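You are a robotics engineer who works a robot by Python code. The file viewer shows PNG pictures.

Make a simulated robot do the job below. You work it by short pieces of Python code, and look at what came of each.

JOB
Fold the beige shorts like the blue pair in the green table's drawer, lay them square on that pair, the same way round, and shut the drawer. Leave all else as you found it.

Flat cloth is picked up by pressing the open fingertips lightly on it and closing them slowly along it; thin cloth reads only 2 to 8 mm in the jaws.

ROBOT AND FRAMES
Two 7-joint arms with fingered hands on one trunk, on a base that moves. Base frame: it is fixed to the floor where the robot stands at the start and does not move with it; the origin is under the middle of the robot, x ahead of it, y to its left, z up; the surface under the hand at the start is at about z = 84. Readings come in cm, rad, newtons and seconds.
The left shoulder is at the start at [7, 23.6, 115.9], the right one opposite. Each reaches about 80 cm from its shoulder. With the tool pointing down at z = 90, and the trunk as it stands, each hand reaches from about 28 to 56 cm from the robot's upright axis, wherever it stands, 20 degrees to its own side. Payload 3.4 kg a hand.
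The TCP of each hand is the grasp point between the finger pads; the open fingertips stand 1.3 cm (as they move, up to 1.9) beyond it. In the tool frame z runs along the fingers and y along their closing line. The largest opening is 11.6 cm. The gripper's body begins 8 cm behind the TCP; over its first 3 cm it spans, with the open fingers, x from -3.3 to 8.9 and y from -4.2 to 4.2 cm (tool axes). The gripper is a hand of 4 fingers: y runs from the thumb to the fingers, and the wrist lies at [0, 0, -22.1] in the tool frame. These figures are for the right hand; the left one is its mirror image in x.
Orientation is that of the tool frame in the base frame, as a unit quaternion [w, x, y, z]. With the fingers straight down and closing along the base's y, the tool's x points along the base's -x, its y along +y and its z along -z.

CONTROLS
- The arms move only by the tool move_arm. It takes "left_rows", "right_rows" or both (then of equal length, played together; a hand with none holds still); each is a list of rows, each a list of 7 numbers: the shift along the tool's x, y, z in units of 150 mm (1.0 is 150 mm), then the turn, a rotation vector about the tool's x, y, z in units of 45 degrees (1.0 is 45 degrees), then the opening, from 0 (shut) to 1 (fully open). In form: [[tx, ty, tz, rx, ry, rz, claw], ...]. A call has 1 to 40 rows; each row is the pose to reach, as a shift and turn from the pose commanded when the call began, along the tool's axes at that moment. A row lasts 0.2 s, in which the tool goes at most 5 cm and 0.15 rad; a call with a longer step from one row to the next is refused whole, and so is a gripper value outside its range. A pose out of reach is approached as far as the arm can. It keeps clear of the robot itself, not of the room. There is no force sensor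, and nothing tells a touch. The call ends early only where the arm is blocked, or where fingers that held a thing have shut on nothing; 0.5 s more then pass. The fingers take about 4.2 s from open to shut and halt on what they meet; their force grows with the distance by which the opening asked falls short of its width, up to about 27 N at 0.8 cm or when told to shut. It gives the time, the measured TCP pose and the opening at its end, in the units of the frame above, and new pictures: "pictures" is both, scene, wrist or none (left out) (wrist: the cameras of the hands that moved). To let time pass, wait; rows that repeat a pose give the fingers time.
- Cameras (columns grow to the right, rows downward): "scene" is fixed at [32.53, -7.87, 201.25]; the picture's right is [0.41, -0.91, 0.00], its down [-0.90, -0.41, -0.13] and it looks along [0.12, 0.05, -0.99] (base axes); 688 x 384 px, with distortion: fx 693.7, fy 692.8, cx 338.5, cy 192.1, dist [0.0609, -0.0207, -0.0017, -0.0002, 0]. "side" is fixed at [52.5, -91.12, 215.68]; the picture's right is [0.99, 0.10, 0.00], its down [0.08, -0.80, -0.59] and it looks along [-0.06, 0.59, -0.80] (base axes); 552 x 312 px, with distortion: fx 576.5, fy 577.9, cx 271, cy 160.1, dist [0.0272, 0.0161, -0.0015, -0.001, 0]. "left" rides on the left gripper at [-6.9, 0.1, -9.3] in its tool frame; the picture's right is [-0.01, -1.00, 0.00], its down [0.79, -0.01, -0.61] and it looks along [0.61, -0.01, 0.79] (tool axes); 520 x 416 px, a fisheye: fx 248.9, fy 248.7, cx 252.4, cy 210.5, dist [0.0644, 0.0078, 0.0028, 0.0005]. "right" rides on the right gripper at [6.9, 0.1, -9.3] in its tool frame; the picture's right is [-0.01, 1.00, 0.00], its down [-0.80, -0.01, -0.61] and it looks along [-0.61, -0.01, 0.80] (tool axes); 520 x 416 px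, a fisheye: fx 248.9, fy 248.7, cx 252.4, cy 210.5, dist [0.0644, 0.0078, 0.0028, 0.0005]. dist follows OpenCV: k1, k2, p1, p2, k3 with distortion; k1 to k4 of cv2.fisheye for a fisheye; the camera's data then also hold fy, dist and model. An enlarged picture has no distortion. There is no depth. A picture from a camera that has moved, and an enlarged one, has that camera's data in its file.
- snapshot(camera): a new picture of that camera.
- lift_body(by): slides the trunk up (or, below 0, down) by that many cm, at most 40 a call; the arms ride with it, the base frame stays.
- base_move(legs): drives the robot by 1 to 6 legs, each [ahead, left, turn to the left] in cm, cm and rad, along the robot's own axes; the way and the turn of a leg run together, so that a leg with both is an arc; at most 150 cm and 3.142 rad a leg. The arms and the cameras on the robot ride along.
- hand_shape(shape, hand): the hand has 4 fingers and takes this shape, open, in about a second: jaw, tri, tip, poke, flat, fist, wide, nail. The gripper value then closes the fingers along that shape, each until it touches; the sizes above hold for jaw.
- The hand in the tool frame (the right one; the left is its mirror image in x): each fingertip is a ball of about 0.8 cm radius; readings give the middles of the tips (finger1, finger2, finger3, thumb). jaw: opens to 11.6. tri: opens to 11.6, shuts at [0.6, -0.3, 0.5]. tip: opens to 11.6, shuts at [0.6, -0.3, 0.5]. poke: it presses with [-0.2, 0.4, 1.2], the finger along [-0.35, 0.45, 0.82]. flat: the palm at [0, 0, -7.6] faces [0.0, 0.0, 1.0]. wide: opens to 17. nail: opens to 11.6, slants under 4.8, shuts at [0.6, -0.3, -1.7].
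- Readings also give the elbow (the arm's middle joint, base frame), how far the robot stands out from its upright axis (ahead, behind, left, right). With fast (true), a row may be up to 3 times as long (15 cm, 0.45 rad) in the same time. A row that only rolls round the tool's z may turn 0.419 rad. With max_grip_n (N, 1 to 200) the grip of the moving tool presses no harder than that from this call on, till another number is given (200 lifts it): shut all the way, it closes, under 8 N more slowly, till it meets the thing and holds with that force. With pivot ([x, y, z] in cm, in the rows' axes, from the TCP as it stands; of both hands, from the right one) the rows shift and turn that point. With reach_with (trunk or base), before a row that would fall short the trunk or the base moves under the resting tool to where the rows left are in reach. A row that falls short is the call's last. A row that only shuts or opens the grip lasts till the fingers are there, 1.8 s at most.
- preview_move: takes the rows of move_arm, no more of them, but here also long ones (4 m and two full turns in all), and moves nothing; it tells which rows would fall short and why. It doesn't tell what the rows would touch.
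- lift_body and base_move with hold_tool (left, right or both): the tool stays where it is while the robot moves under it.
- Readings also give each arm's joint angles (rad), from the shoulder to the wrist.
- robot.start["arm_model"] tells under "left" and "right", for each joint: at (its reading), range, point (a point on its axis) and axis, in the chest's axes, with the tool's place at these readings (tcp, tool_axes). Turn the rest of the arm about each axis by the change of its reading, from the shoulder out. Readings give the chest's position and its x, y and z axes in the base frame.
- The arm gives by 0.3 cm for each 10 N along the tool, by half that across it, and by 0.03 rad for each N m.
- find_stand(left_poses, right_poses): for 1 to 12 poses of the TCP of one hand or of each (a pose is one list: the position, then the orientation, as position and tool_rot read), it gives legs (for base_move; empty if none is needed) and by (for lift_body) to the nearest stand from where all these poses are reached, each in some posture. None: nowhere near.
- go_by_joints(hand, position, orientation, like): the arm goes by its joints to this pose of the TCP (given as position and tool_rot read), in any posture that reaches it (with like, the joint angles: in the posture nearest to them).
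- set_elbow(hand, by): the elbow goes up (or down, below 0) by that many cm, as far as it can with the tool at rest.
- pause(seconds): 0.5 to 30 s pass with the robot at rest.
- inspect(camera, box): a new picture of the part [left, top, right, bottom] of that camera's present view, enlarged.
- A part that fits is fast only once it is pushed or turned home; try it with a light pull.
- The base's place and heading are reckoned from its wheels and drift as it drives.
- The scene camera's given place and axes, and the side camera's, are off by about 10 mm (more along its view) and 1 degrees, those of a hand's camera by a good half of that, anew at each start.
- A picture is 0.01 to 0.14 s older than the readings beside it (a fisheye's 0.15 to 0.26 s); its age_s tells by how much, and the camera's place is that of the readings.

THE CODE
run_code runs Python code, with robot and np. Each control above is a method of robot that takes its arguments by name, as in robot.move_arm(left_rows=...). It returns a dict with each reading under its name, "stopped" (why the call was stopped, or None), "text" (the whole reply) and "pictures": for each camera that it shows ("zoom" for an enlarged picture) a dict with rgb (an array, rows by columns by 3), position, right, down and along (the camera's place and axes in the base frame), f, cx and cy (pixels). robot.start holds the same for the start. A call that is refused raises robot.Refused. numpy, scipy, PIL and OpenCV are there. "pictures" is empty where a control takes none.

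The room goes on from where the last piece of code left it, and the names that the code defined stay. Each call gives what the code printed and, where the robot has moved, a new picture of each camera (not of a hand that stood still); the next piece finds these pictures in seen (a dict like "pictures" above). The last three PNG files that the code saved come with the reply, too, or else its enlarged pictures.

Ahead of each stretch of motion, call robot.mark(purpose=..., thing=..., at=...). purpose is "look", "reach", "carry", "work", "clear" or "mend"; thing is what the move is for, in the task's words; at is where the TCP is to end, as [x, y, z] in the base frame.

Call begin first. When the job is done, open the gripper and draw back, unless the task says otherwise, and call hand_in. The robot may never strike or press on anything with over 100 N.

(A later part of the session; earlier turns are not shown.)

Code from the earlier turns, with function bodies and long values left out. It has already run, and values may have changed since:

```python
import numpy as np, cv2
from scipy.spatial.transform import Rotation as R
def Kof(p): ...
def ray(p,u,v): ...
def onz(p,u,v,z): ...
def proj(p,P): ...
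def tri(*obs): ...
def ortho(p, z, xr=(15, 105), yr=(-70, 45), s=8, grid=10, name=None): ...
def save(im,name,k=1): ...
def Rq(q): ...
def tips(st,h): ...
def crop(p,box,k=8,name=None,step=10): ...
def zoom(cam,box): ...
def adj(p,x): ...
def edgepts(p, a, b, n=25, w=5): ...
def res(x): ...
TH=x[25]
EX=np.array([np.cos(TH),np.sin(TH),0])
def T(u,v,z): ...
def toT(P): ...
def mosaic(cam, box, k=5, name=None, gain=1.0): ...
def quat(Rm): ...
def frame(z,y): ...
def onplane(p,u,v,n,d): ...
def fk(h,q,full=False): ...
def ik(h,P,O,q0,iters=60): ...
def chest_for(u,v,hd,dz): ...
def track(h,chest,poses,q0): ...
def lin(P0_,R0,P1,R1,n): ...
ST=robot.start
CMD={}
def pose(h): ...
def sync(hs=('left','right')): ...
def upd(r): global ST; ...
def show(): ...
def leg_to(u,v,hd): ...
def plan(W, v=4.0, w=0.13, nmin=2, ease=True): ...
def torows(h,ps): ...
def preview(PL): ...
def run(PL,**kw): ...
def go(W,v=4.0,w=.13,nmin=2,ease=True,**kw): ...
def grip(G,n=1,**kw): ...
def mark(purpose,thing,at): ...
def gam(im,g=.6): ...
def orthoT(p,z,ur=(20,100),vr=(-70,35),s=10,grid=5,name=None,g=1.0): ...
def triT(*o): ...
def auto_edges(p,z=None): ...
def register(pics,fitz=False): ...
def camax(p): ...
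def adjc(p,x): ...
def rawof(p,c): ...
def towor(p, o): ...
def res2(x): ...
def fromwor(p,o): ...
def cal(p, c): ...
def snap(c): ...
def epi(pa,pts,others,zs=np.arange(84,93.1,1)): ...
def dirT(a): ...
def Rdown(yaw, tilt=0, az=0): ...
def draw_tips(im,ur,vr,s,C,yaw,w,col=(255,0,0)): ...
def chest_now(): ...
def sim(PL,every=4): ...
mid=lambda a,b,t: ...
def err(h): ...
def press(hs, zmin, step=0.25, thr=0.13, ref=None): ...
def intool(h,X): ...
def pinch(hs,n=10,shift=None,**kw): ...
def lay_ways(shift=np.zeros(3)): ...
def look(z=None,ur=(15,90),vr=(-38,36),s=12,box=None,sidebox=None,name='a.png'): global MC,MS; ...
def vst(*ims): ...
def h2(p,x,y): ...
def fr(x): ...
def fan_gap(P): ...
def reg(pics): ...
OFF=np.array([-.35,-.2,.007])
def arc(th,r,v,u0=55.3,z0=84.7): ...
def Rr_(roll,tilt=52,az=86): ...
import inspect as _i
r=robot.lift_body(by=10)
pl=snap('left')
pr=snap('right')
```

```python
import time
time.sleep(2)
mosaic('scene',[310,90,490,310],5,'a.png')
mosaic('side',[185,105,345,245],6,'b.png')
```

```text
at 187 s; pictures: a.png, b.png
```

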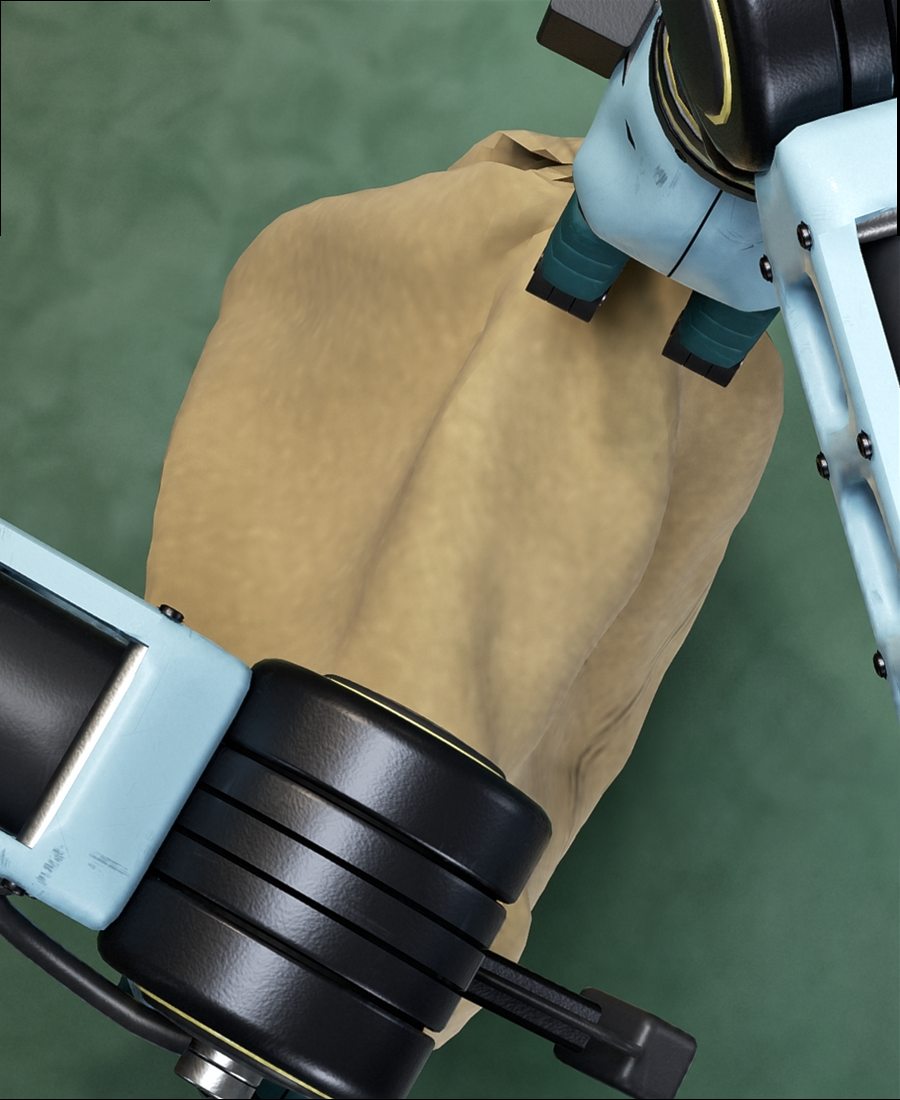

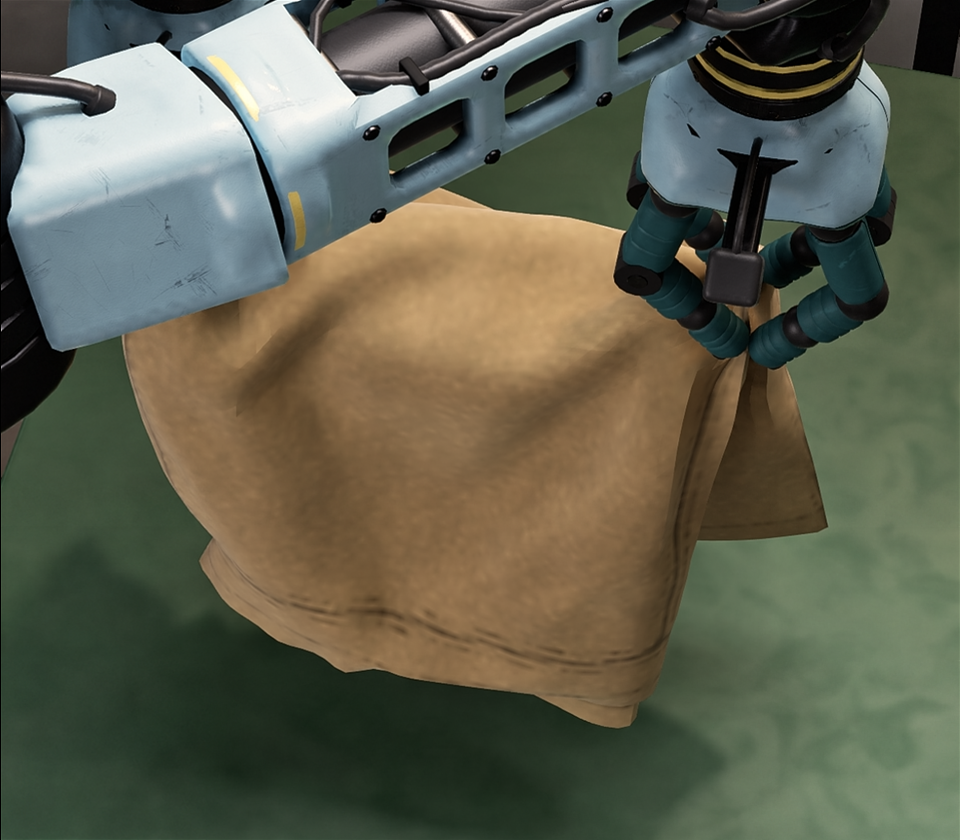

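```python
RL=CMD['left'][1]; RR=CMD['right'][1]
qL=ST['left_joint angles']; qR=ST['right_joint angles']
def teststand(u,v,hd,dz,vs=-52,zs=100,ve=-34,ze=76.5,tilt=0,verbose=True):
    ch0=chest_for(-1.8,-3.3,0,0)
    ch=chest_for(u,v,hd,dz)
    res={}
    for h,uu,Rm,q0,P0 in (('left',53.5,RL,qL,(34.9,-7)),('right',74,RR,qR,(55.4,-7))):
        # pose as ridden with the base
        rel=np.array([P0[0]+1.8,P0[1]+3.3]); c,s=np.cos(hd),np.sin(hd)
        Pr=T(u+c*rel[0]-s*rel[1],v+s*rel[0]+c*rel[1],114+dz-12)
        Rr=R.from_euler('z',hd)*Rm
        Re=R.from_rotvec(np.radians(tilt)*EX)*Rm
        poses=lin(Pr,Rr,T(uu,vs,zs),Rm,10)+lin(T(uu,vs,zs),Rm,T(uu,ve,ze),Re,10)
        o=track(h,ch,poses,q0); res[h]=o
        if verbose:
            for i in (9,19): print(' ',h,i,np.round(o[i][0],2),'e',np.round(o[i][1],2),'elb',np.round(toT(o[i][2])),'reach',round(o[i][3],1))
    return res
print(chest_for(-1.8,-3.3,0,12)[0],ST['chest position'])
print(chest_for(-1.8,-3.3,TH,12)[1].round(3))
```

```text
[ -1.786  -3.058 127.87 ] [-1.85, -3.27, 127.85]
[[ 0.993  0.121  0.   ]
 [-0.121  0.993 -0.   ]
 [-0.     0.     1.   ]]
at 187 s; pictures: none, as the robot has not moved
```

```python
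def teststand(u,v,hdeg,dz,vs=-52,zs=100,ve=-34,ze=76.5,tilt=0,verbose=True):
    hd=np.radians(hdeg)
    ch=chest_for(u,v,TH+hd,dz)
    res={}
    for h,uu,Rm,q0,P0 in (('left',53.5,RL,qL,(34.9,-7)),('right',74,RR,qR,(55.4,-7))):
        rel=np.array([P0[0]+1.8,P0[1]+3.3]); c,s=np.cos(hd),np.sin(hd)
        Pr=T(u+c*rel[0]-s*rel[1],v+s*rel[0]+c*rel[1],114+dz-12)
        Rr=R.from_euler('z',hd)*Rm
        Re=R.from_rotvec(np.radians(tilt)*EX)*Rm
        poses=lin(Pr,Rr,T(uu,vs,zs),Rm,10)+lin(T(uu,vs,zs),Rm,T(uu,ve,ze),Re,10)
        o=track(h,ch,poses,q0); res[h]=o
        if verbose:
            for i in (9,19): print(' ',h,i,np.round(o[i][0],2),'e',np.round(o[i][1],2),'elb',np.round(toT(o[i][2])),'reach',round(o[i][3],1))
    return res
for st in ((18,-62,35,-10),(22,-66,35,-8),(24,-70,45,-8),(30,-78,55,-8),(21,-60,25,-8)):
    print(st); teststand(*st)
o=track('right',chest_for(-1.8,-3.3,TH,12),[(T(55.4,-7,114),RR)],qR); print(o)
```

```text
(18, -62, 35, -10)
  left 9 [ 1.92 -0.12 -1.39  1.38 -1.25  1.76 -2.13] e 0.0 elb [ 34. -29. 116.] reach 48.2
  left 19 [ 1.53  0.34 -1.75  1.61 -1.61  1.38 -2.42] e 0.0 elb [ 28. -18. 104.] reach 44.1
  right 9 [ 2.08  0.75 -1.8   1.43  1.92 -1.74 -1.91] e 0.0 elb [ 63. -80. 116.] reach 47.4
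  right 19 [ 1.52  0.01 -1.89  0.53  1.82 -1.38 -2.07] e 0.01 elb [ 58. -60. 104.] reach 57.2
(22, -66, 35, -8)
  left 9 [ 1.87  0.09 -1.4   1.68 -1.24  1.72 -2.06] e 0.01 elb [ 36. -28. 117.] reach 42.8
  left 19 [ 1.49  0.54 -1.77  1.76 -1.68  1.35 -2.46] e 0.0 elb [ 28. -19. 105.] reach 41.3
  right 9 [ 2.05  0.67 -1.8   1.5   1.94 -1.68 -1.76] e 0.0 elb [ 67. -81. 118.] reach 46.1
  right 19 [ 1.43 -0.25 -1.89  0.2   1.83 -1.38 -2.13] e 0.15 elb [ 57. -59. 104.] reach 58.0
(24, -70, 45, -8)
  left 9 [ 1.87  0.04 -1.39  1.63 -1.26  1.73 -2.22] e 0.02 elb [ 32. -31. 116.] reach 43.8
  left 19 [ 1.48  0.39 -1.75  1.59 -1.65  1.36 -2.66] e 0.0 elb [ 25. -24. 105.] reach 44.6
  right 9 [ 2.09  0.84 -1.82  1.65  1.93 -1.69 -1.61] e 0.0 elb [ 71. -82. 118.] reach 43.4
  right 19 [ 1.52  0.1  -1.91  0.69  1.82 -1.32 -1.83] e 0.0 elb [ 65. -62. 106.] reach 56.2
(30, -78, 55, -8)
  left 9 [ 1.84  0.17 -1.38  1.73 -1.26  1.75 -2.43] e 0.01 elb [ 28. -36. 116.] reach 41.9
  left 19 [ 1.46  0.38 -1.72  1.46 -1.65  1.38 -2.95] e 0.02 elb [ 24. -33. 105.] reach 46.9
  right 9 [ 2.12  0.84 -1.83  1.72  1.95 -1.68 -1.37] e 0.0 elb [ 79. -82. 118.] reach 42.0
  right 19 [ 1.52  0.1  -1.92  0.66  1.83 -1.32 -1.69] e 0.01 elb [ 69. -63. 106.] reach 56.5
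(21, -60, 25, -8)
  left 9 [ 1.89  0.1  -1.41  1.72 -1.22  1.71 -1.86] e 0.01 elb [ 41. -25. 117.] reach 42.1
  left 19 [ 1.51  0.64 -1.8   1.95 -1.71  1.34 -2.2 ] e 0.0 elb [ 33. -13. 106.] reach 37.3
  right 9 [ 2.02  0.57 -1.77  1.43  1.94 -1.67 -1.9 ] e 0.0 elb [ 63. -80. 118.] reach 47.3
  right 19 [ 1.43 -0.34 -1.89  0.2   1.81 -1.38 -2.21] e 0.2 elb [ 55. -57. 104.] reach 58.0
[(array([ 1.826,  0.089, -1.767,  0.892,  1.879, -1.602, -2.399]), np.float64(0.0066764121964288025), array([ 28.573, -30.09 , 134.389]), np.float64(54.536647669021136))]
at 187 s; pictures: none, as the robot has not moved
```

```python
ps=snap('scene')
for dv in (-20,-28,-35):
    print(dv,[np.round(proj(ps,T(u,v+dv,z))[0]).tolist() for u,v,z in ((35,-7,114),(55,-7,114),(35,3,100),(55,3,100),(35,-5,92),(58,-5,92))])
print(toT(ps['position']), toT(snap('side')['position']))
```

```text
-20 [[508.0, 348.0], [584.0, 211.0], [425.0, 302.0], [492.0, 185.0], [464.0, 326.0], [535.0, 200.0]]
-28 [[565.0, 382.0], [641.0, 243.0], [473.0, 330.0], [540.0, 212.0], [509.0, 352.0], [579.0, 226.0]]
-35 [[616.0, 412.0], [692.0, 271.0], [516.0, 355.0], [582.0, 236.0], [549.0, 376.0], [619.0, 248.0]]
[ 32.823  -4.662 203.117] [ 63.404 -83.816 215.53 ]
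at 187 s; pictures: none, as the robot has not moved
```

```python
mark('carry','beige shorts to the drawer',T(55.4,-35,114))
r=robot.base_move(legs=[leg_to(-1.8,-31.3,TH)]); upd(r); sync(); print(r['stopped']); show()
time.sleep(2.5)
mosaic('scene',[460,170,688,384],5,'a.png')
mosaic('side',[170,130,370,312],5,'b.png')
```

```text
None
left T [ 34.97 -34.55 113.95] cmd-err [0. 0. 0.] rot-err 0.0 w 1.45 q [1.82, 0.22, -1.55, 1.78, -1.32, 1.59, -1.52] elb [ 31.  -5. 135.]
right T [ 55.5  -34.4  114.05] cmd-err [0. 0. 0.] rot-err 0.0 w 1.33 q [1.83, 0.09, -1.76, 0.9, 1.88, -1.6, -2.39] elb [ 32. -55. 134.]
base [ -1.7 -31.8] 0.002 chest z 127.85 t 189.3
at 195 s; pictures: scene, right, left, side, a.png, b.png
```

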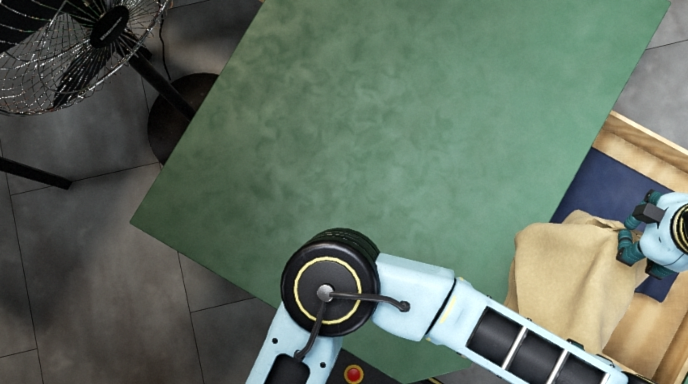

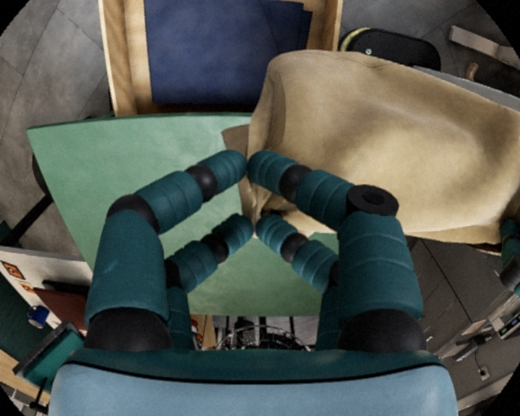

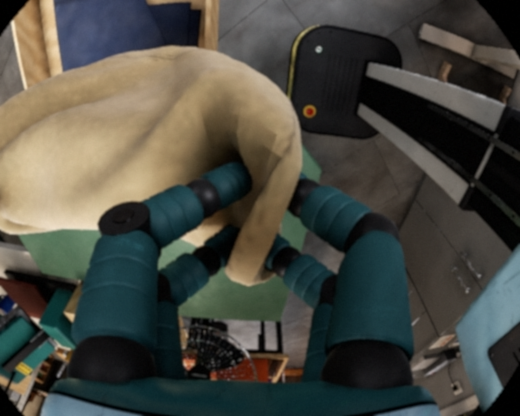

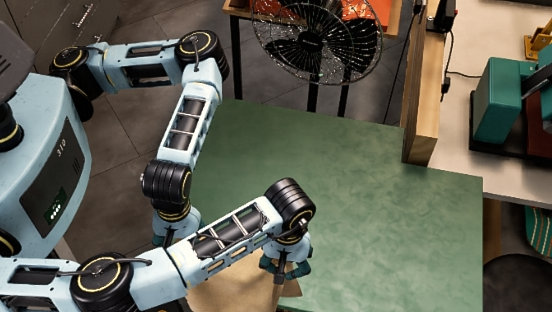

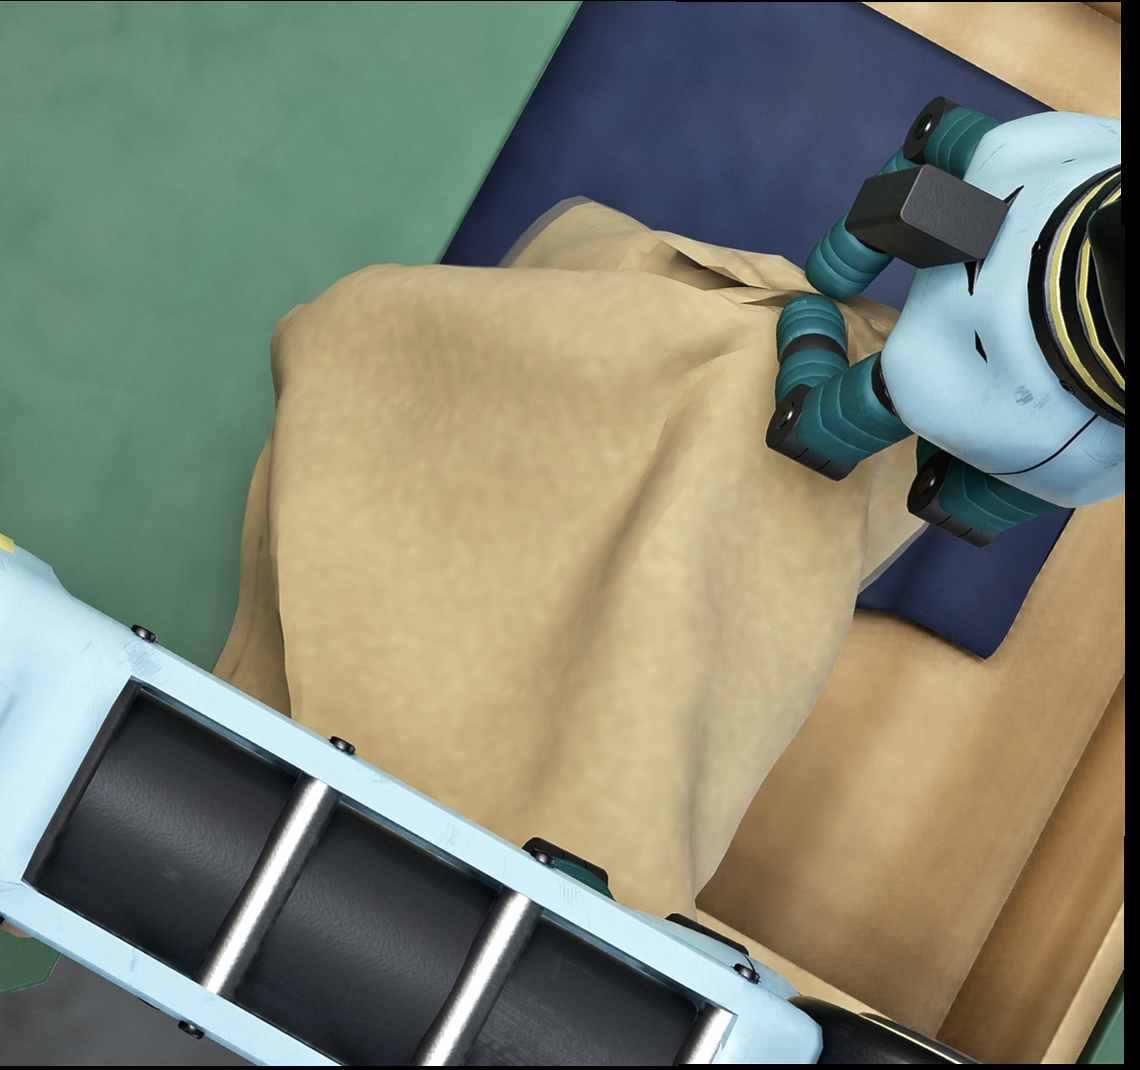

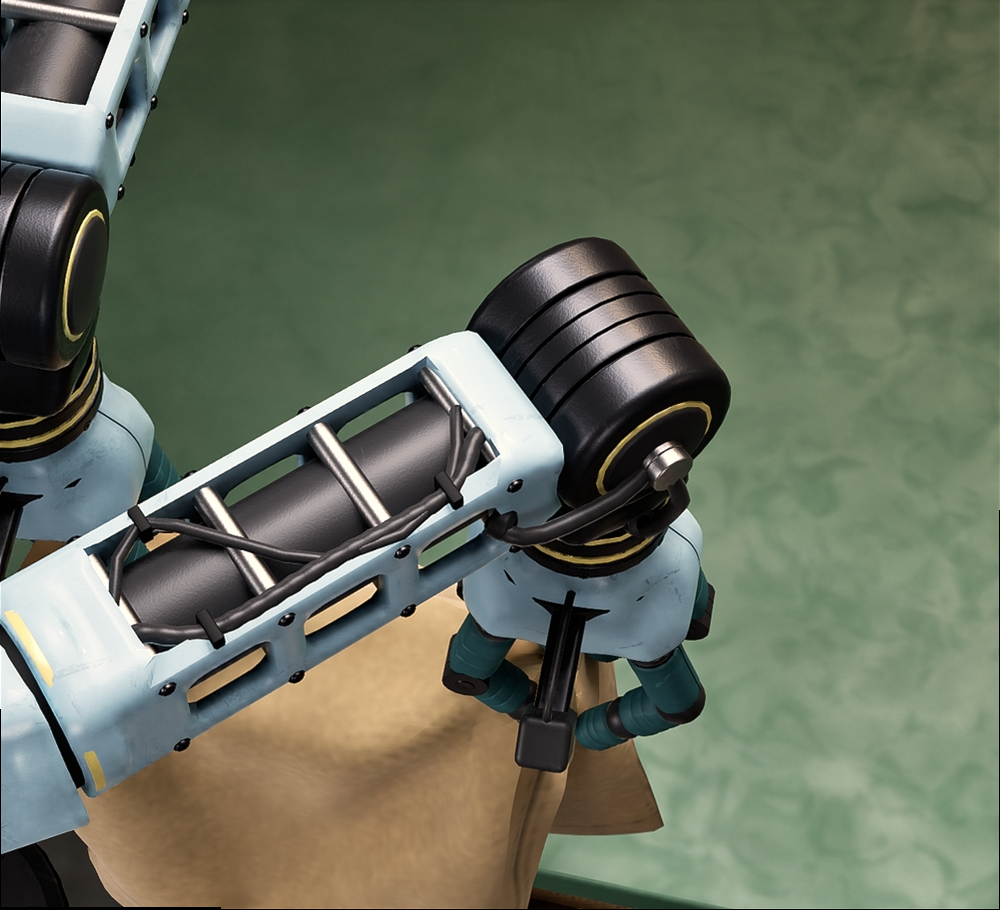

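```python
ps=snap('scene')
ps1=dict(ps); ps1['position']=np.array(ps['position'])+T(0.1,-27.45,0)-T(0,0,0)
def m1(x,y): return (310+x/5,90+y/5)
def m2(x,y): return (460+x/5,170+y/5)
for nm,a,b in (('hump',(280,215),(372,266)),('corner',(228,282),(280,320)),('inseam mid',(450,172),(600,272)),('crotch',(495,148),(660,248)),('knuckle',(588,322),(838,480)),('bottomleg',(500,131),(580,200))):
    print(nm,triT((ps1,*m1(*a)),(ps,*m2(*b))))
save(zoom('scene',[495,200,585,320])['rgb'],'a.png',2)
```

```text
hump ([52.18, -24.52, 103.17], 0.37)
corner ([50.36, -23.85, 98.61], 0.29)
inseam mid ([54.05, -28.43, 109.84], 0.11)
crotch ([55.07, -29.18, 110.93], 0.19)
knuckle ([50.66, -33.6, 117.95], 0.1)
bottomleg ([57.36, -28.8, 102.63], 0.0)
at 196 s; pictures: a.png
```

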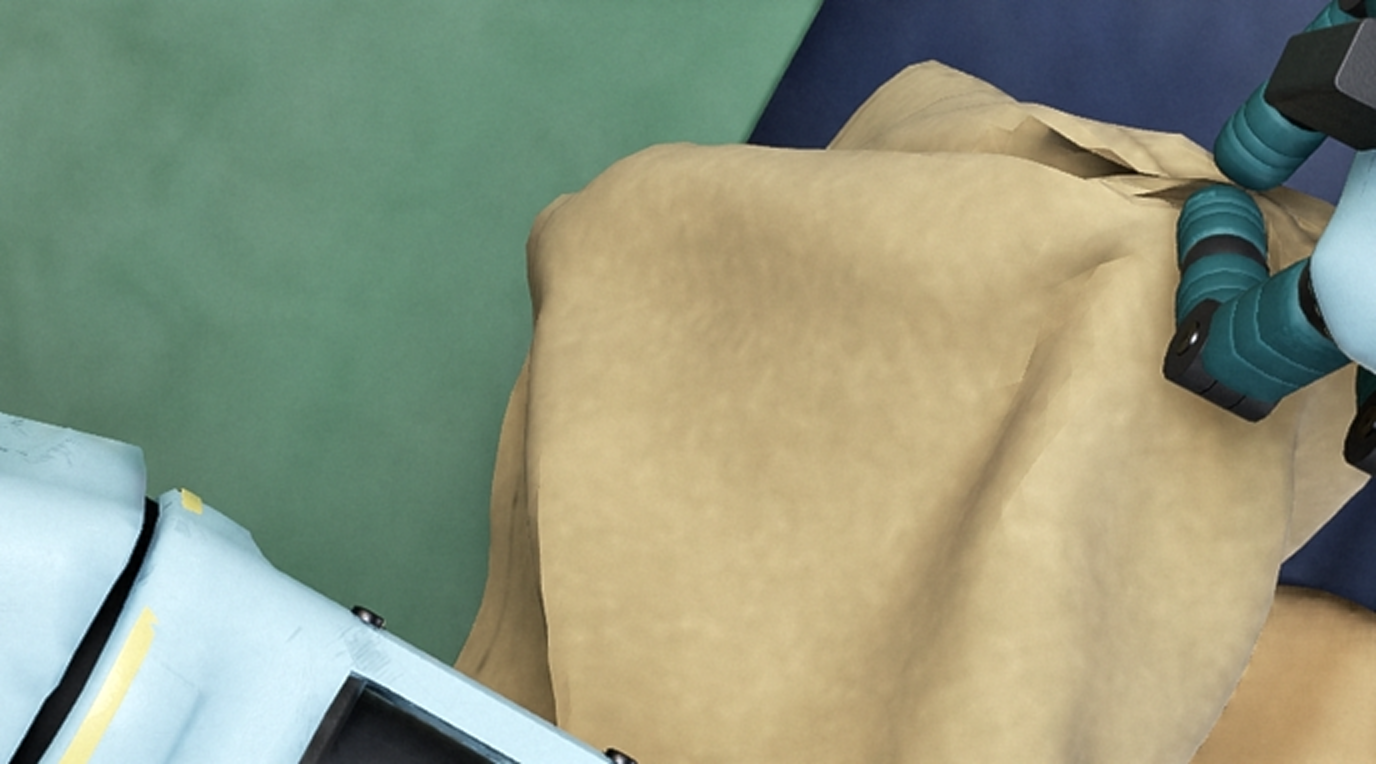

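```python
def qq(Rm):
    q=Rm.as_quat(); return [float(q[3]),float(q[0]),float(q[1]),float(q[2])]
PATH=[(-65,106),(-62,97),(-58,90),(-50,82.5),(-34.3,76.5)]
UL,UR=53.2,73.7
lp=[list(map(float,T(UL,v,z)))+qq(RL) for v,z in PATH]
rp=[list(map(float,T(UR,v,z)))+qq(RR) for v,z in PATH]
try:
    r=robot.find_stand(left_poses=lp,right_poses=rp); print(r['text'])
except Exception as e: print(e)
def segd(a0,a1,b0,b1):
    s=np.linspace(0,1,12)[:,None]
    A=a0+(a1-a0)*s;B=b0+(b1-b0)*s
    return np.linalg.norm(A[:,None]-B[None],axis=2).min()
def test2(u,v,hdeg,dz,tR=0,verbose=False):
    hd=np.radians(hdeg); ch=chest_for(u,v,TH+hd,dz); out={}
    for h,uu,Rm,q0,P0 in (('left',UL,RL,qL,(34.9,-7)),('right',UR,RR,qR,(55.4,-7))):
        rel=np.array([P0[0]+1.8,P0[1]+3.3]); c,s=np.cos(hd),np.sin(hd)
        Pr=T(u+c*rel[0]-s*rel[1],v+s*rel[0]+c*rel[1],114+dz-12); Rr=R.from_euler('z',hd)*Rm
        poses=lin(Pr,Rr,T(uu,*PATH[0]),Rm,8)
        Re=Rdown(182,tR,20) if h=='right' else Rm
        for i in range(1,len(PATH)): poses+=lin(T(uu,*PATH[i-1]),Rm if i<4 else Rm,T(uu,*PATH[i]),Rm if i<4 else Re,3)
        o=track(h,ch,poses,q0); out[h]=o
    emax=max(x[1] for h in out for x in out[h][7:]); rmax={h:max(x[3] for x in out[h][7:]) for h in out}
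    dmin=1e9;cmin=1e9
    for a,b in zip(out['left'][7:],out['right'][7:]):
        pa=fk('left',a[0],True)[2]; pb=fk('right',b[0],True)[2]
        dmin=min(dmin,segd(pa[3],pa[5],pb[3],pb[5]),segd(pa[3],pa[5],pb[1],pb[3]))
        s=np.linspace(0,1,10)[:,None]; Q=np.vstack([pa[3]+(pa[5]-pa[3])*s]); Q=Q[abs(Q[:,1])<17]
        if len(Q): cmin=min(cmin,Q[:,0].min())
    q2=min(x[0][1] for x in out['left'][7:]); q7=min(x[0][6] for h in out for x in out[h][7:])
    print((u,v,hdeg,dz),'err',round(emax,2),'reach',{h:round(x,1) for h,x in rmax.items()},'arm-arm',round(dmin,1),'fore x',round(cmin,1),'Lq2',round(q2,2),'q7',round(q7,2))
    return out
for st in ((17,-64,35,-8),(20,-66,35,-8),(20,-70,45,-8),(22,-72,45,-8),(25,-78,55,-8),(28,-82,60,-8),(20,-63,30,-8),(22,-66,35,-8)):
    test2(*st,tR=8)
```

```text
legs: [[60.0, -60.0, 0.0], [0.0, 0.0, 1.571]]
by: -30.0
(17, -64, 35, -8) err 2.79 reach {'left': np.float64(51.9), 'right': np.float64(56.6)} arm-arm 16.4 fore x 23.4 Lq2 -0.35 q7 -2.49
(20, -66, 35, -8) err 0.02 reach {'left': np.float64(50.9), 'right': np.float64(56.4)} arm-arm 16.8 fore x 27.1 Lq2 -0.35 q7 -2.48
(20, -70, 45, -8) err 0.84 reach {'left': np.float64(51.0), 'right': np.float64(55.5)} arm-arm 17.3 fore x 24.0 Lq2 -0.35 q7 -2.77
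(22, -72, 45, -8) err 0.01 reach {'left': np.float64(49.7), 'right': np.float64(56.2)} arm-arm 17.3 fore x 26.9 Lq2 -0.33 q7 -2.74
(25, -78, 55, -8) err 0.75 reach {'left': np.float64(50.0), 'right': np.float64(55.9)} arm-arm 17.8 fore x 26.5 Lq2 -0.28 q7 -2.95
(28, -82, 60, -8) err 4.33 reach {'left': np.float64(50.1), 'right': np.float64(56.4)} arm-arm 18.8 fore x 27.0 Lq2 -0.2 q7 -2.95
(20, -63, 30, -8) err 0.01 reach {'left': np.float64(51.0), 'right': np.float64(56.1)} arm-arm 16.7 fore x 26.8 Lq2 -0.35 q7 -2.33
(22, -66, 35, -8) err 0.01 reach {'left': np.float64(49.3), 'right': np.float64(55.3)} arm-arm 17.3 fore x 26.1 Lq2 -0.33 q7 -2.44
at 196 s; pictures: scene, side
```

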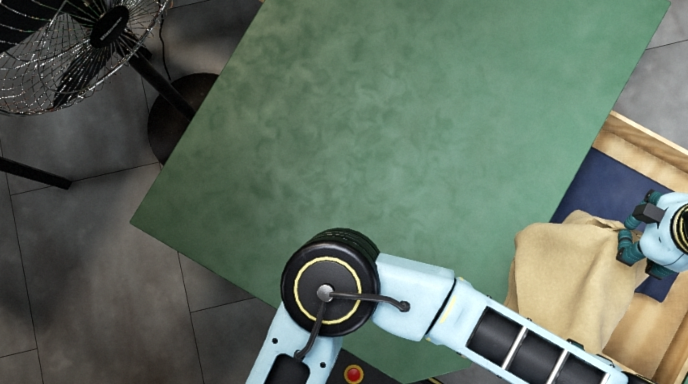

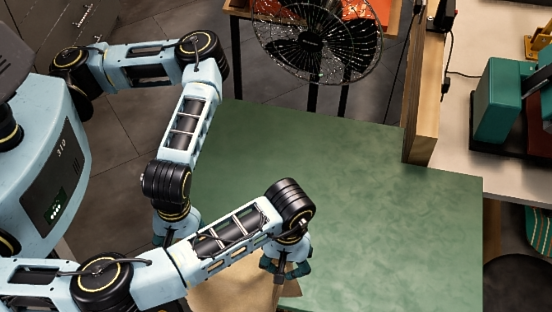

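```python
b=ST['robot x, y, heading']
def leg_between(a,bb):
    d=R.from_euler('z',-a[2]).apply(T(bb[0],bb[1],0)-T(a[0],a[1],0))[:2]; t=bb[2]-a[2]
    V=np.eye(2) if abs(t)<1e-4 else np.array([[np.sin(t),-(1-np.cos(t))],[1-np.cos(t),np.sin(t)]])/t
    return [float(x) for x in np.r_[np.linalg.solve(V,d),t]]
legs=[leg_to(2,-54,TH),leg_between((2,-54,TH),(16.6,-59.2,TH))]
print(legs)
mark('carry','beige shorts to the drawer',T(73.7,-62,114))
r=robot.base_move(legs=legs); upd(r); sync(); print(r['stopped']); show()
pl=snap('left'); pr=snap('right')
save(np.hstack([pl['rgb'],pr['rgb']]),'c.png',1.8)
```

```text
[[3.7241832273226643, -22.15861808719675, -0.00229479810021771], [14.6, -5.199999999999995, 0.0]]
None
left T [ 53.93 -61.84 113.83] cmd-err [0. 0. 0.] rot-err 0.0 w 1.43 q [1.82, 0.22, -1.55, 1.78, -1.32, 1.59, -1.52] elb [ 50. -31. 135.]
right T [ 74.43 -61.69 113.9 ] cmd-err [0. 0. 0.] rot-err 0.0 w 1.33 q [1.83, 0.08, -1.76, 0.9, 1.88, -1.6, -2.39] elb [ 51. -81. 134.]
base [ 17.2 -58.6] 0.001 chest z 127.84 t 198.9
at 199 s; pictures: scene, right, left, side, c.png
```

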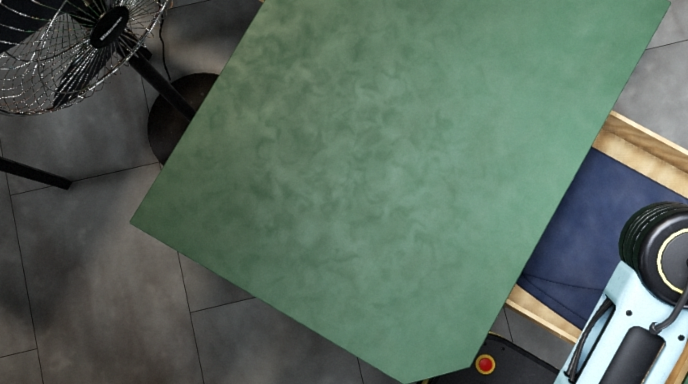

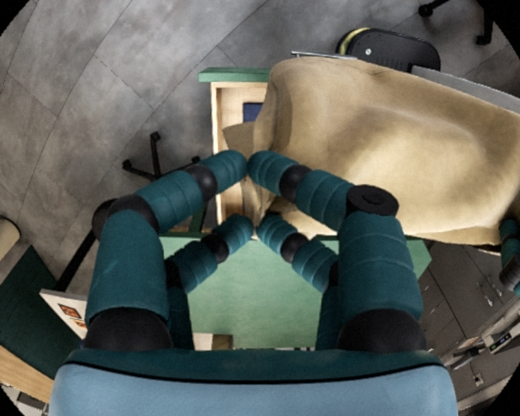

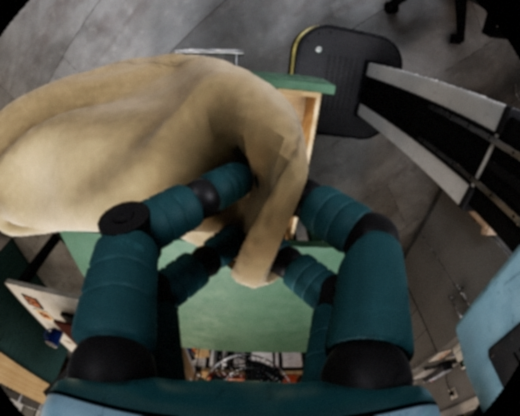

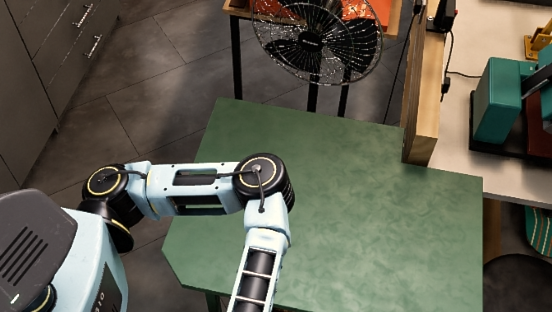

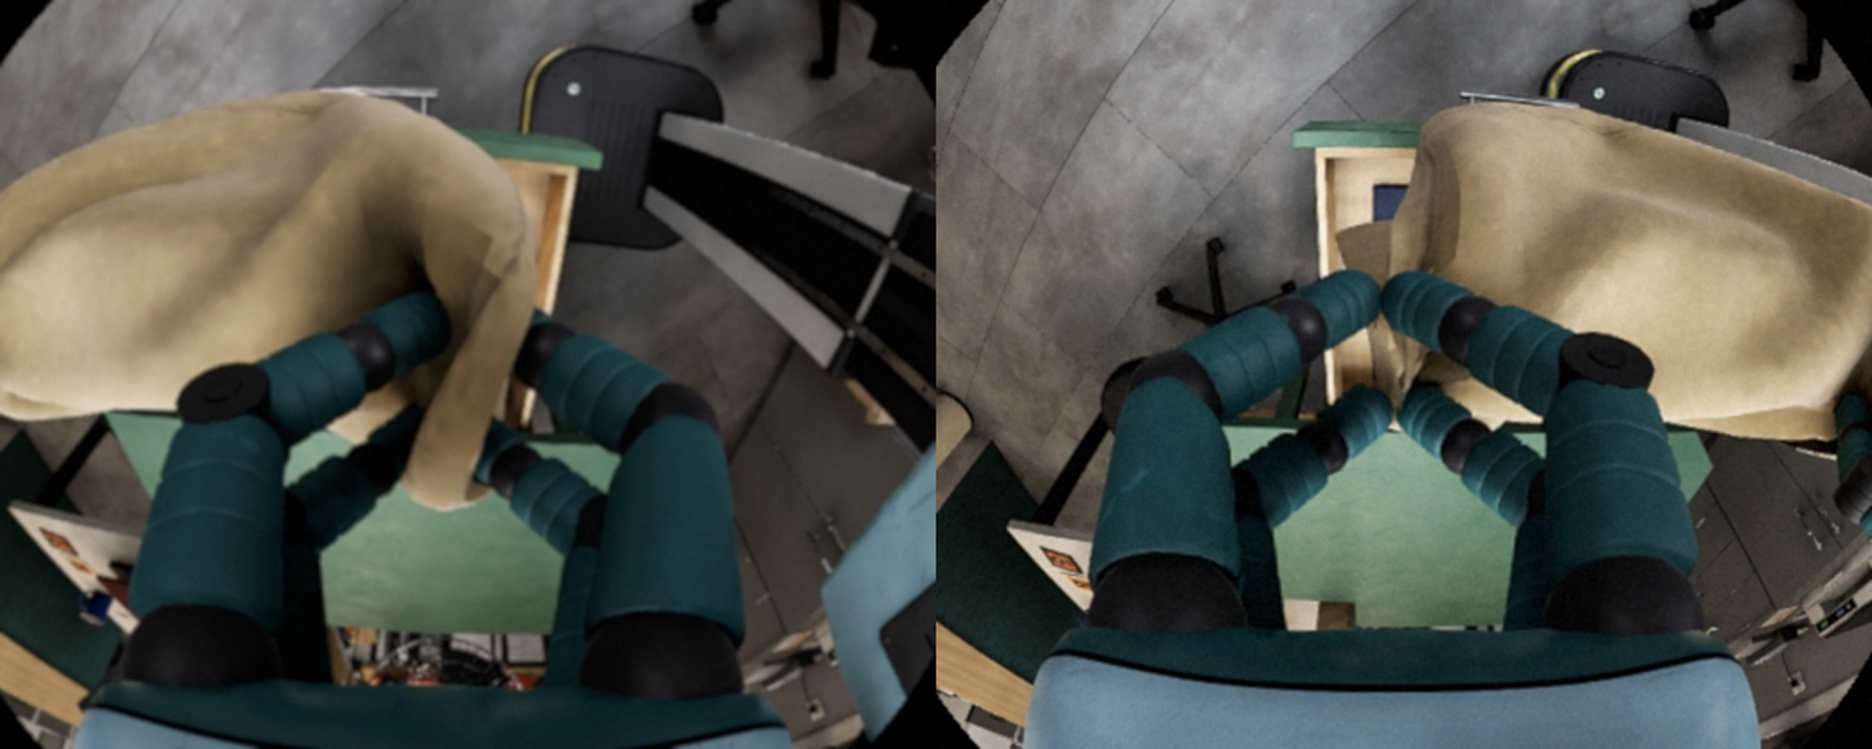

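```python
c1=toT(onz(pl,820/1.8,70/1.8,3)); c2=toT(onz(pl,705/1.8,15/1.8,3)); print('chair casters',c1,c2)
assert c1[1]<-115 and c2[1]<-115
mark('carry','beige shorts to the drawer: turn the base under the hands for reach',T(74.4,-61.7,114))
r=robot.base_move(legs=[leg_to(22.3,-66,TH+np.radians(35))],hold_tool='both'); upd(r); sync(); print(r['stopped']); show()
print(np.linalg.norm(pose('left')[0]-pose('right')[0]))
pl=snap('left'); pr=snap('right')
save(np.hstack([pl['rgb'],pr['rgb']]),'c.png',1.8)
```

```text
chair casters [-44.239 -93.04    3.   ] [ -5.324 -96.551   3.   ]
Traceback (most recent call last):
  File "code87", line 2, in <module>
    assert c1[1]<-115 and c2[1]<-115
           ^^^^^^^^^^^^^^^^^^^^^^^^^
AssertionError
at 199 s; pictures: none, as the robot has not moved
```

```python
a=orthoT(pl,3,(-60,90),(-125,-20),6,10,None,1.4); b=orthoT(pr,3,(-60,90),(-125,-20),6,10,None,1.4)
save(np.hstack([a,b]),'a.png')
z=zoom('left',[330,0,520,150]); save(gam(z['rgb'],1.4),'b.png',1.6)
```

```text
at 202 s; pictures: a.png, b.png
```

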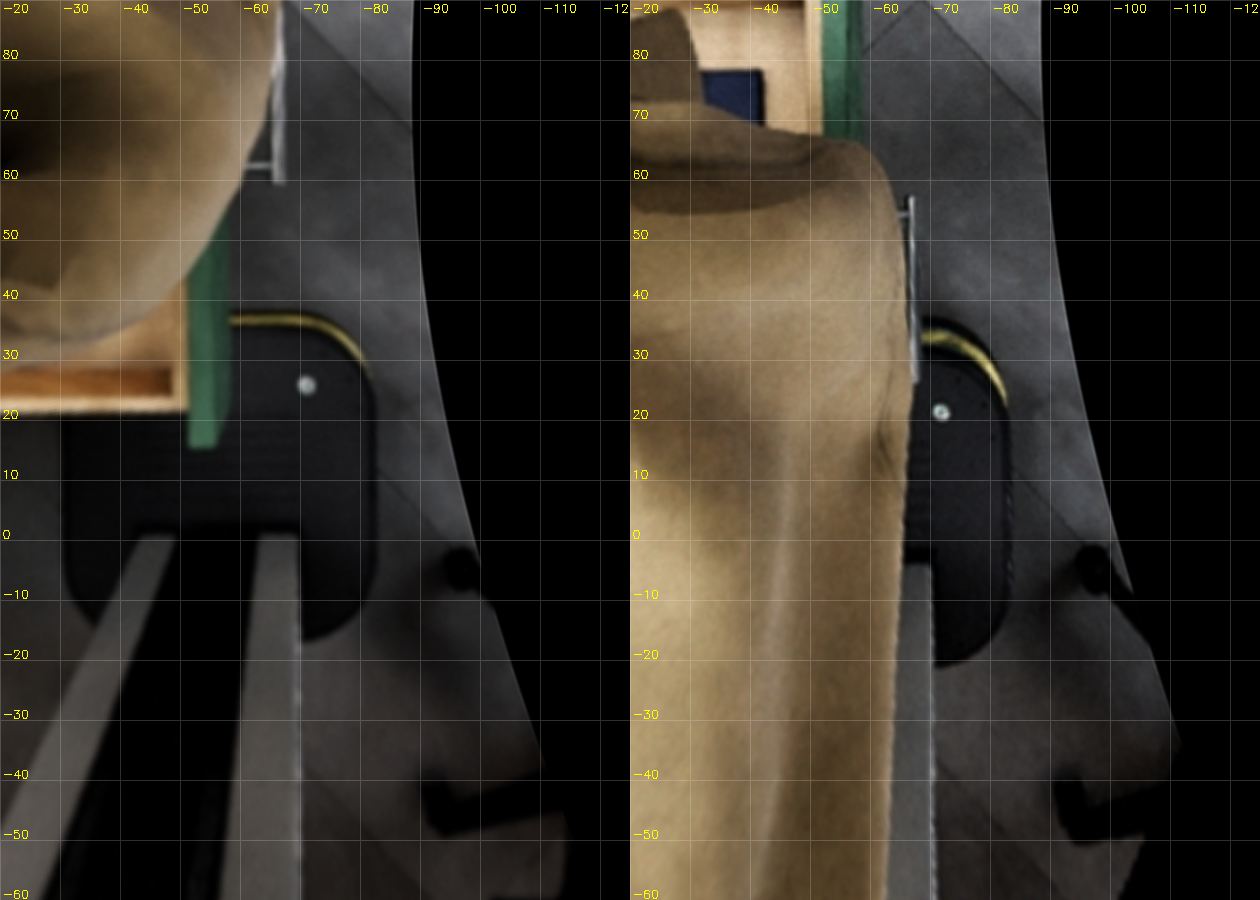

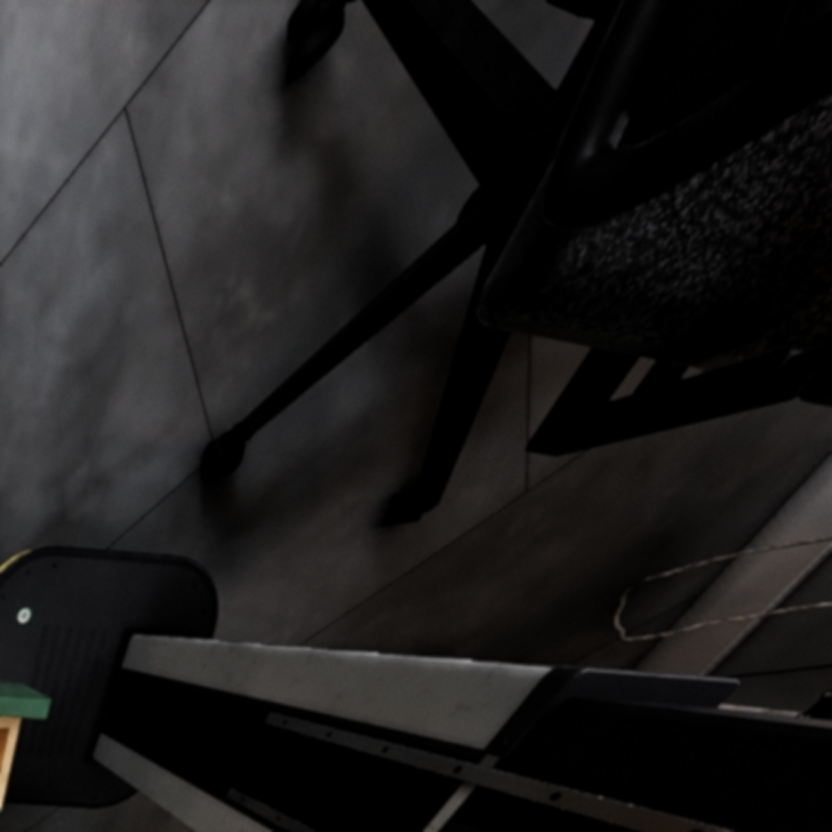

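```python
zc=cal(z,'left')
for p in ((315,45),(222,460),(410,505)): print(toT(onz(zc,p[0]/1.6,p[1]/1.6,3)))
print('seat',toT(onz(zc,485/1.6,315/1.6,48)),toT(onz(zc,610/1.6,10/1.6,48)))
z2=zoom('right',[180,0,440,120]); save(gam(z2['rgb'],1.4),'b.png',1.6)
```

```text
[   2.226 -134.38     3.   ]
[ -5.398 -96.516   3.   ]
[-44.852 -93.301   3.   ]
seat [ -4.581 -98.009  48.   ] [  -1.483 -112.961   48.   ]
at 202 s; pictures: b.png
```

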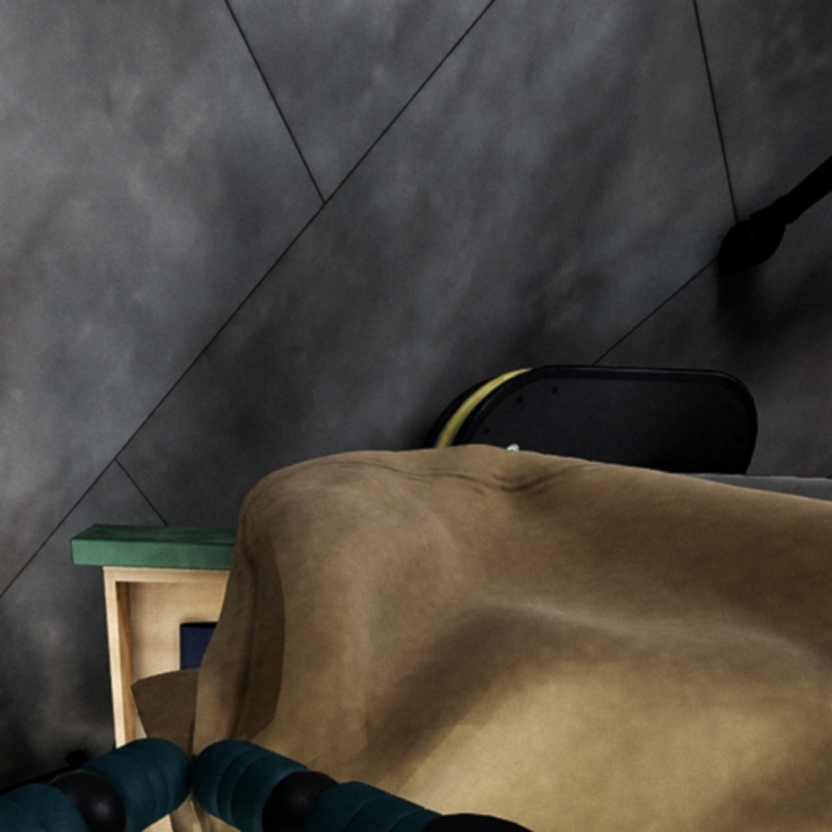

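```python
mark('carry','beige shorts to the drawer: turn the base under the hands for reach',T(74.4,-61.7,114))
r=robot.base_move(legs=[leg_to(22.3,-65.7,TH+np.radians(35))],hold_tool='both'); upd(r); sync(); print(r['stopped']); show()
print(np.linalg.norm(pose('left')[0]-pose('right')[0]))
pl=snap('left'); pr=snap('right')
save(np.hstack([pl['rgb'],pr['rgb']]),'c.png',1.8)
print(OFF); o=reg([pl,pr]); print(o)
```

```text
None
left T [ 53.95 -62.7  113.84] cmd-err [0. 0. 0.] rot-err 0.0 w 1.43 q [1.82, -0.21, -1.48, 1.58, -1.33, 1.6, -1.88] elb [ 41. -35. 134.]
right T [ 74.45 -63.09 113.93] cmd-err [0. 0. 0.] rot-err 0.0 w 1.33 q [2.04, 1.07, -1.87, 1.89, 1.81, -1.62, -1.79] elb [ 66. -92. 134.]
base [ 21.6 -65.5] 0.589 chest z 127.85 t 207.8
20.50067559862357
[-0.35  -0.2    0.007]
offset [ 0.631 -1.114  0.006] {'R': 3, 'L': 24, 'N': 3, 'F': 7}
[ 0.631 -1.114  0.006]
at 208 s; pictures: scene, right, left, side, c.png
```

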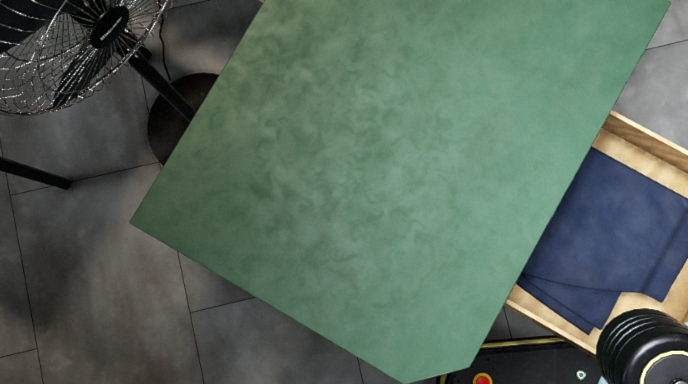

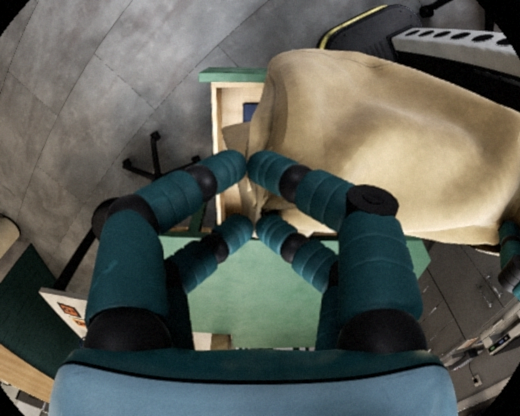

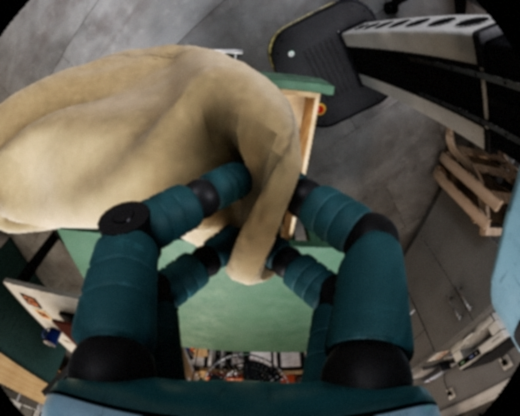

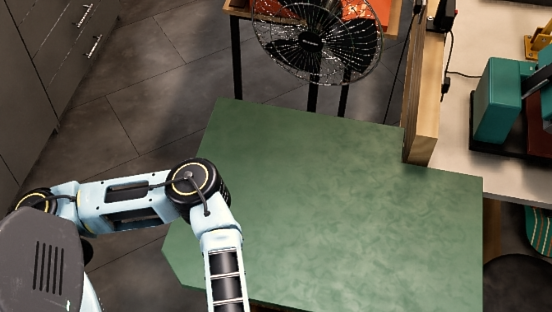

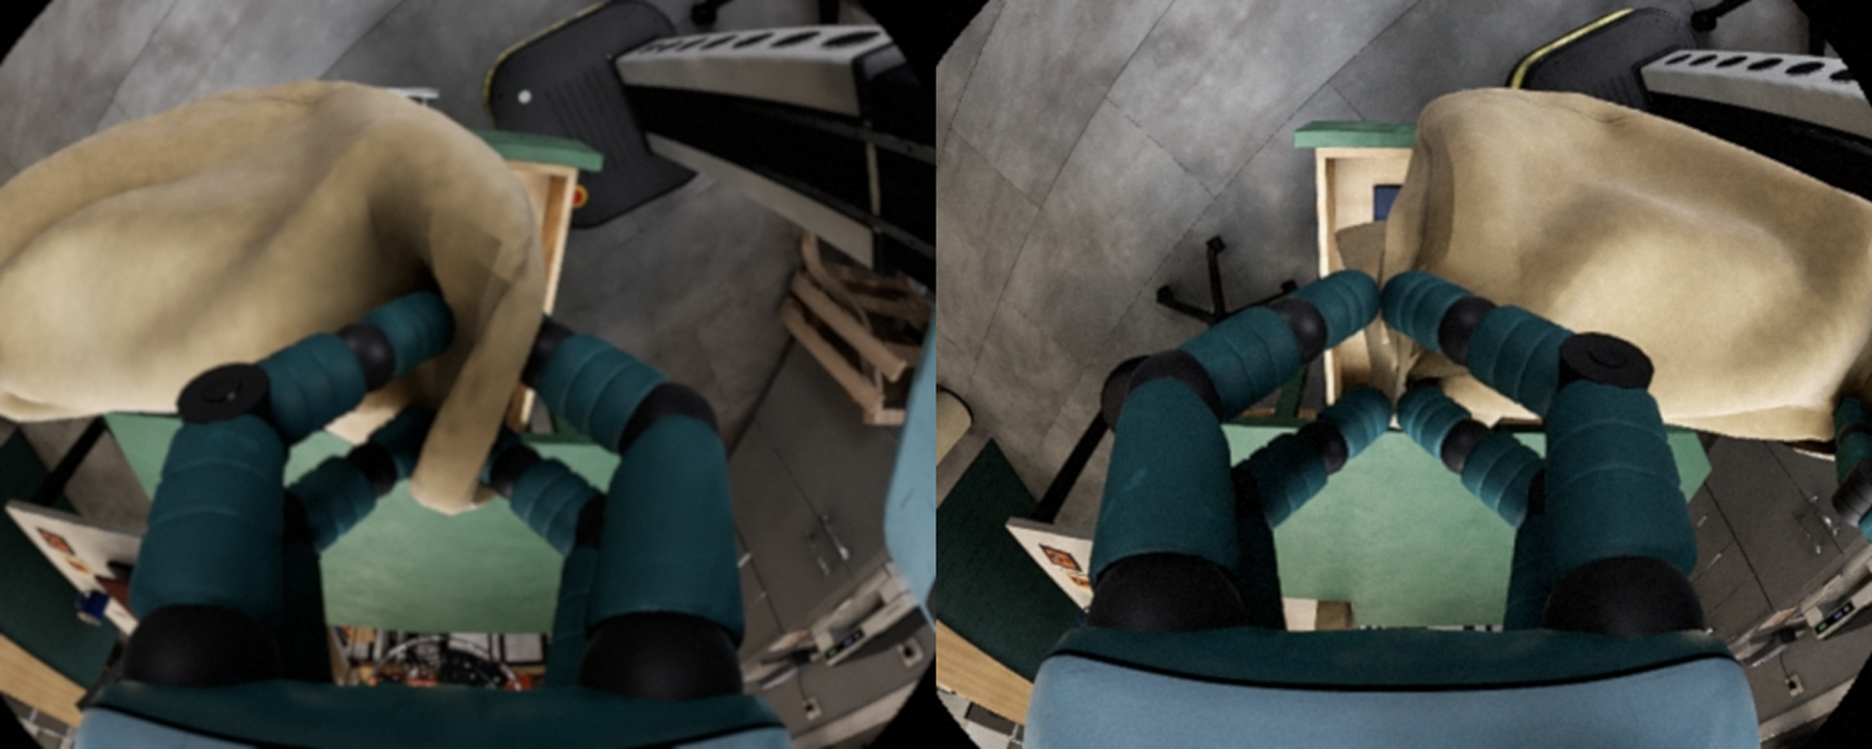

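```python
for h in ('left','right'):
    Rm=pose(h)[1]; y=toT(Rm.apply([0,1,0]))-toT([0,0,0]); print(h,np.degrees(np.arctan2(y[1],y[0])))
a=orthoT(pl,81,(30,90),(-75,-20),12,5,None,1.0); b=orthoT(pr,81,(30,90),(-75,-20),12,5,None,1.0)
save(np.hstack([a,b]),'a.png')
```

```text
left 2.4915283898000946
right -178.31799082899948
at 208 s; pictures: a.png
```

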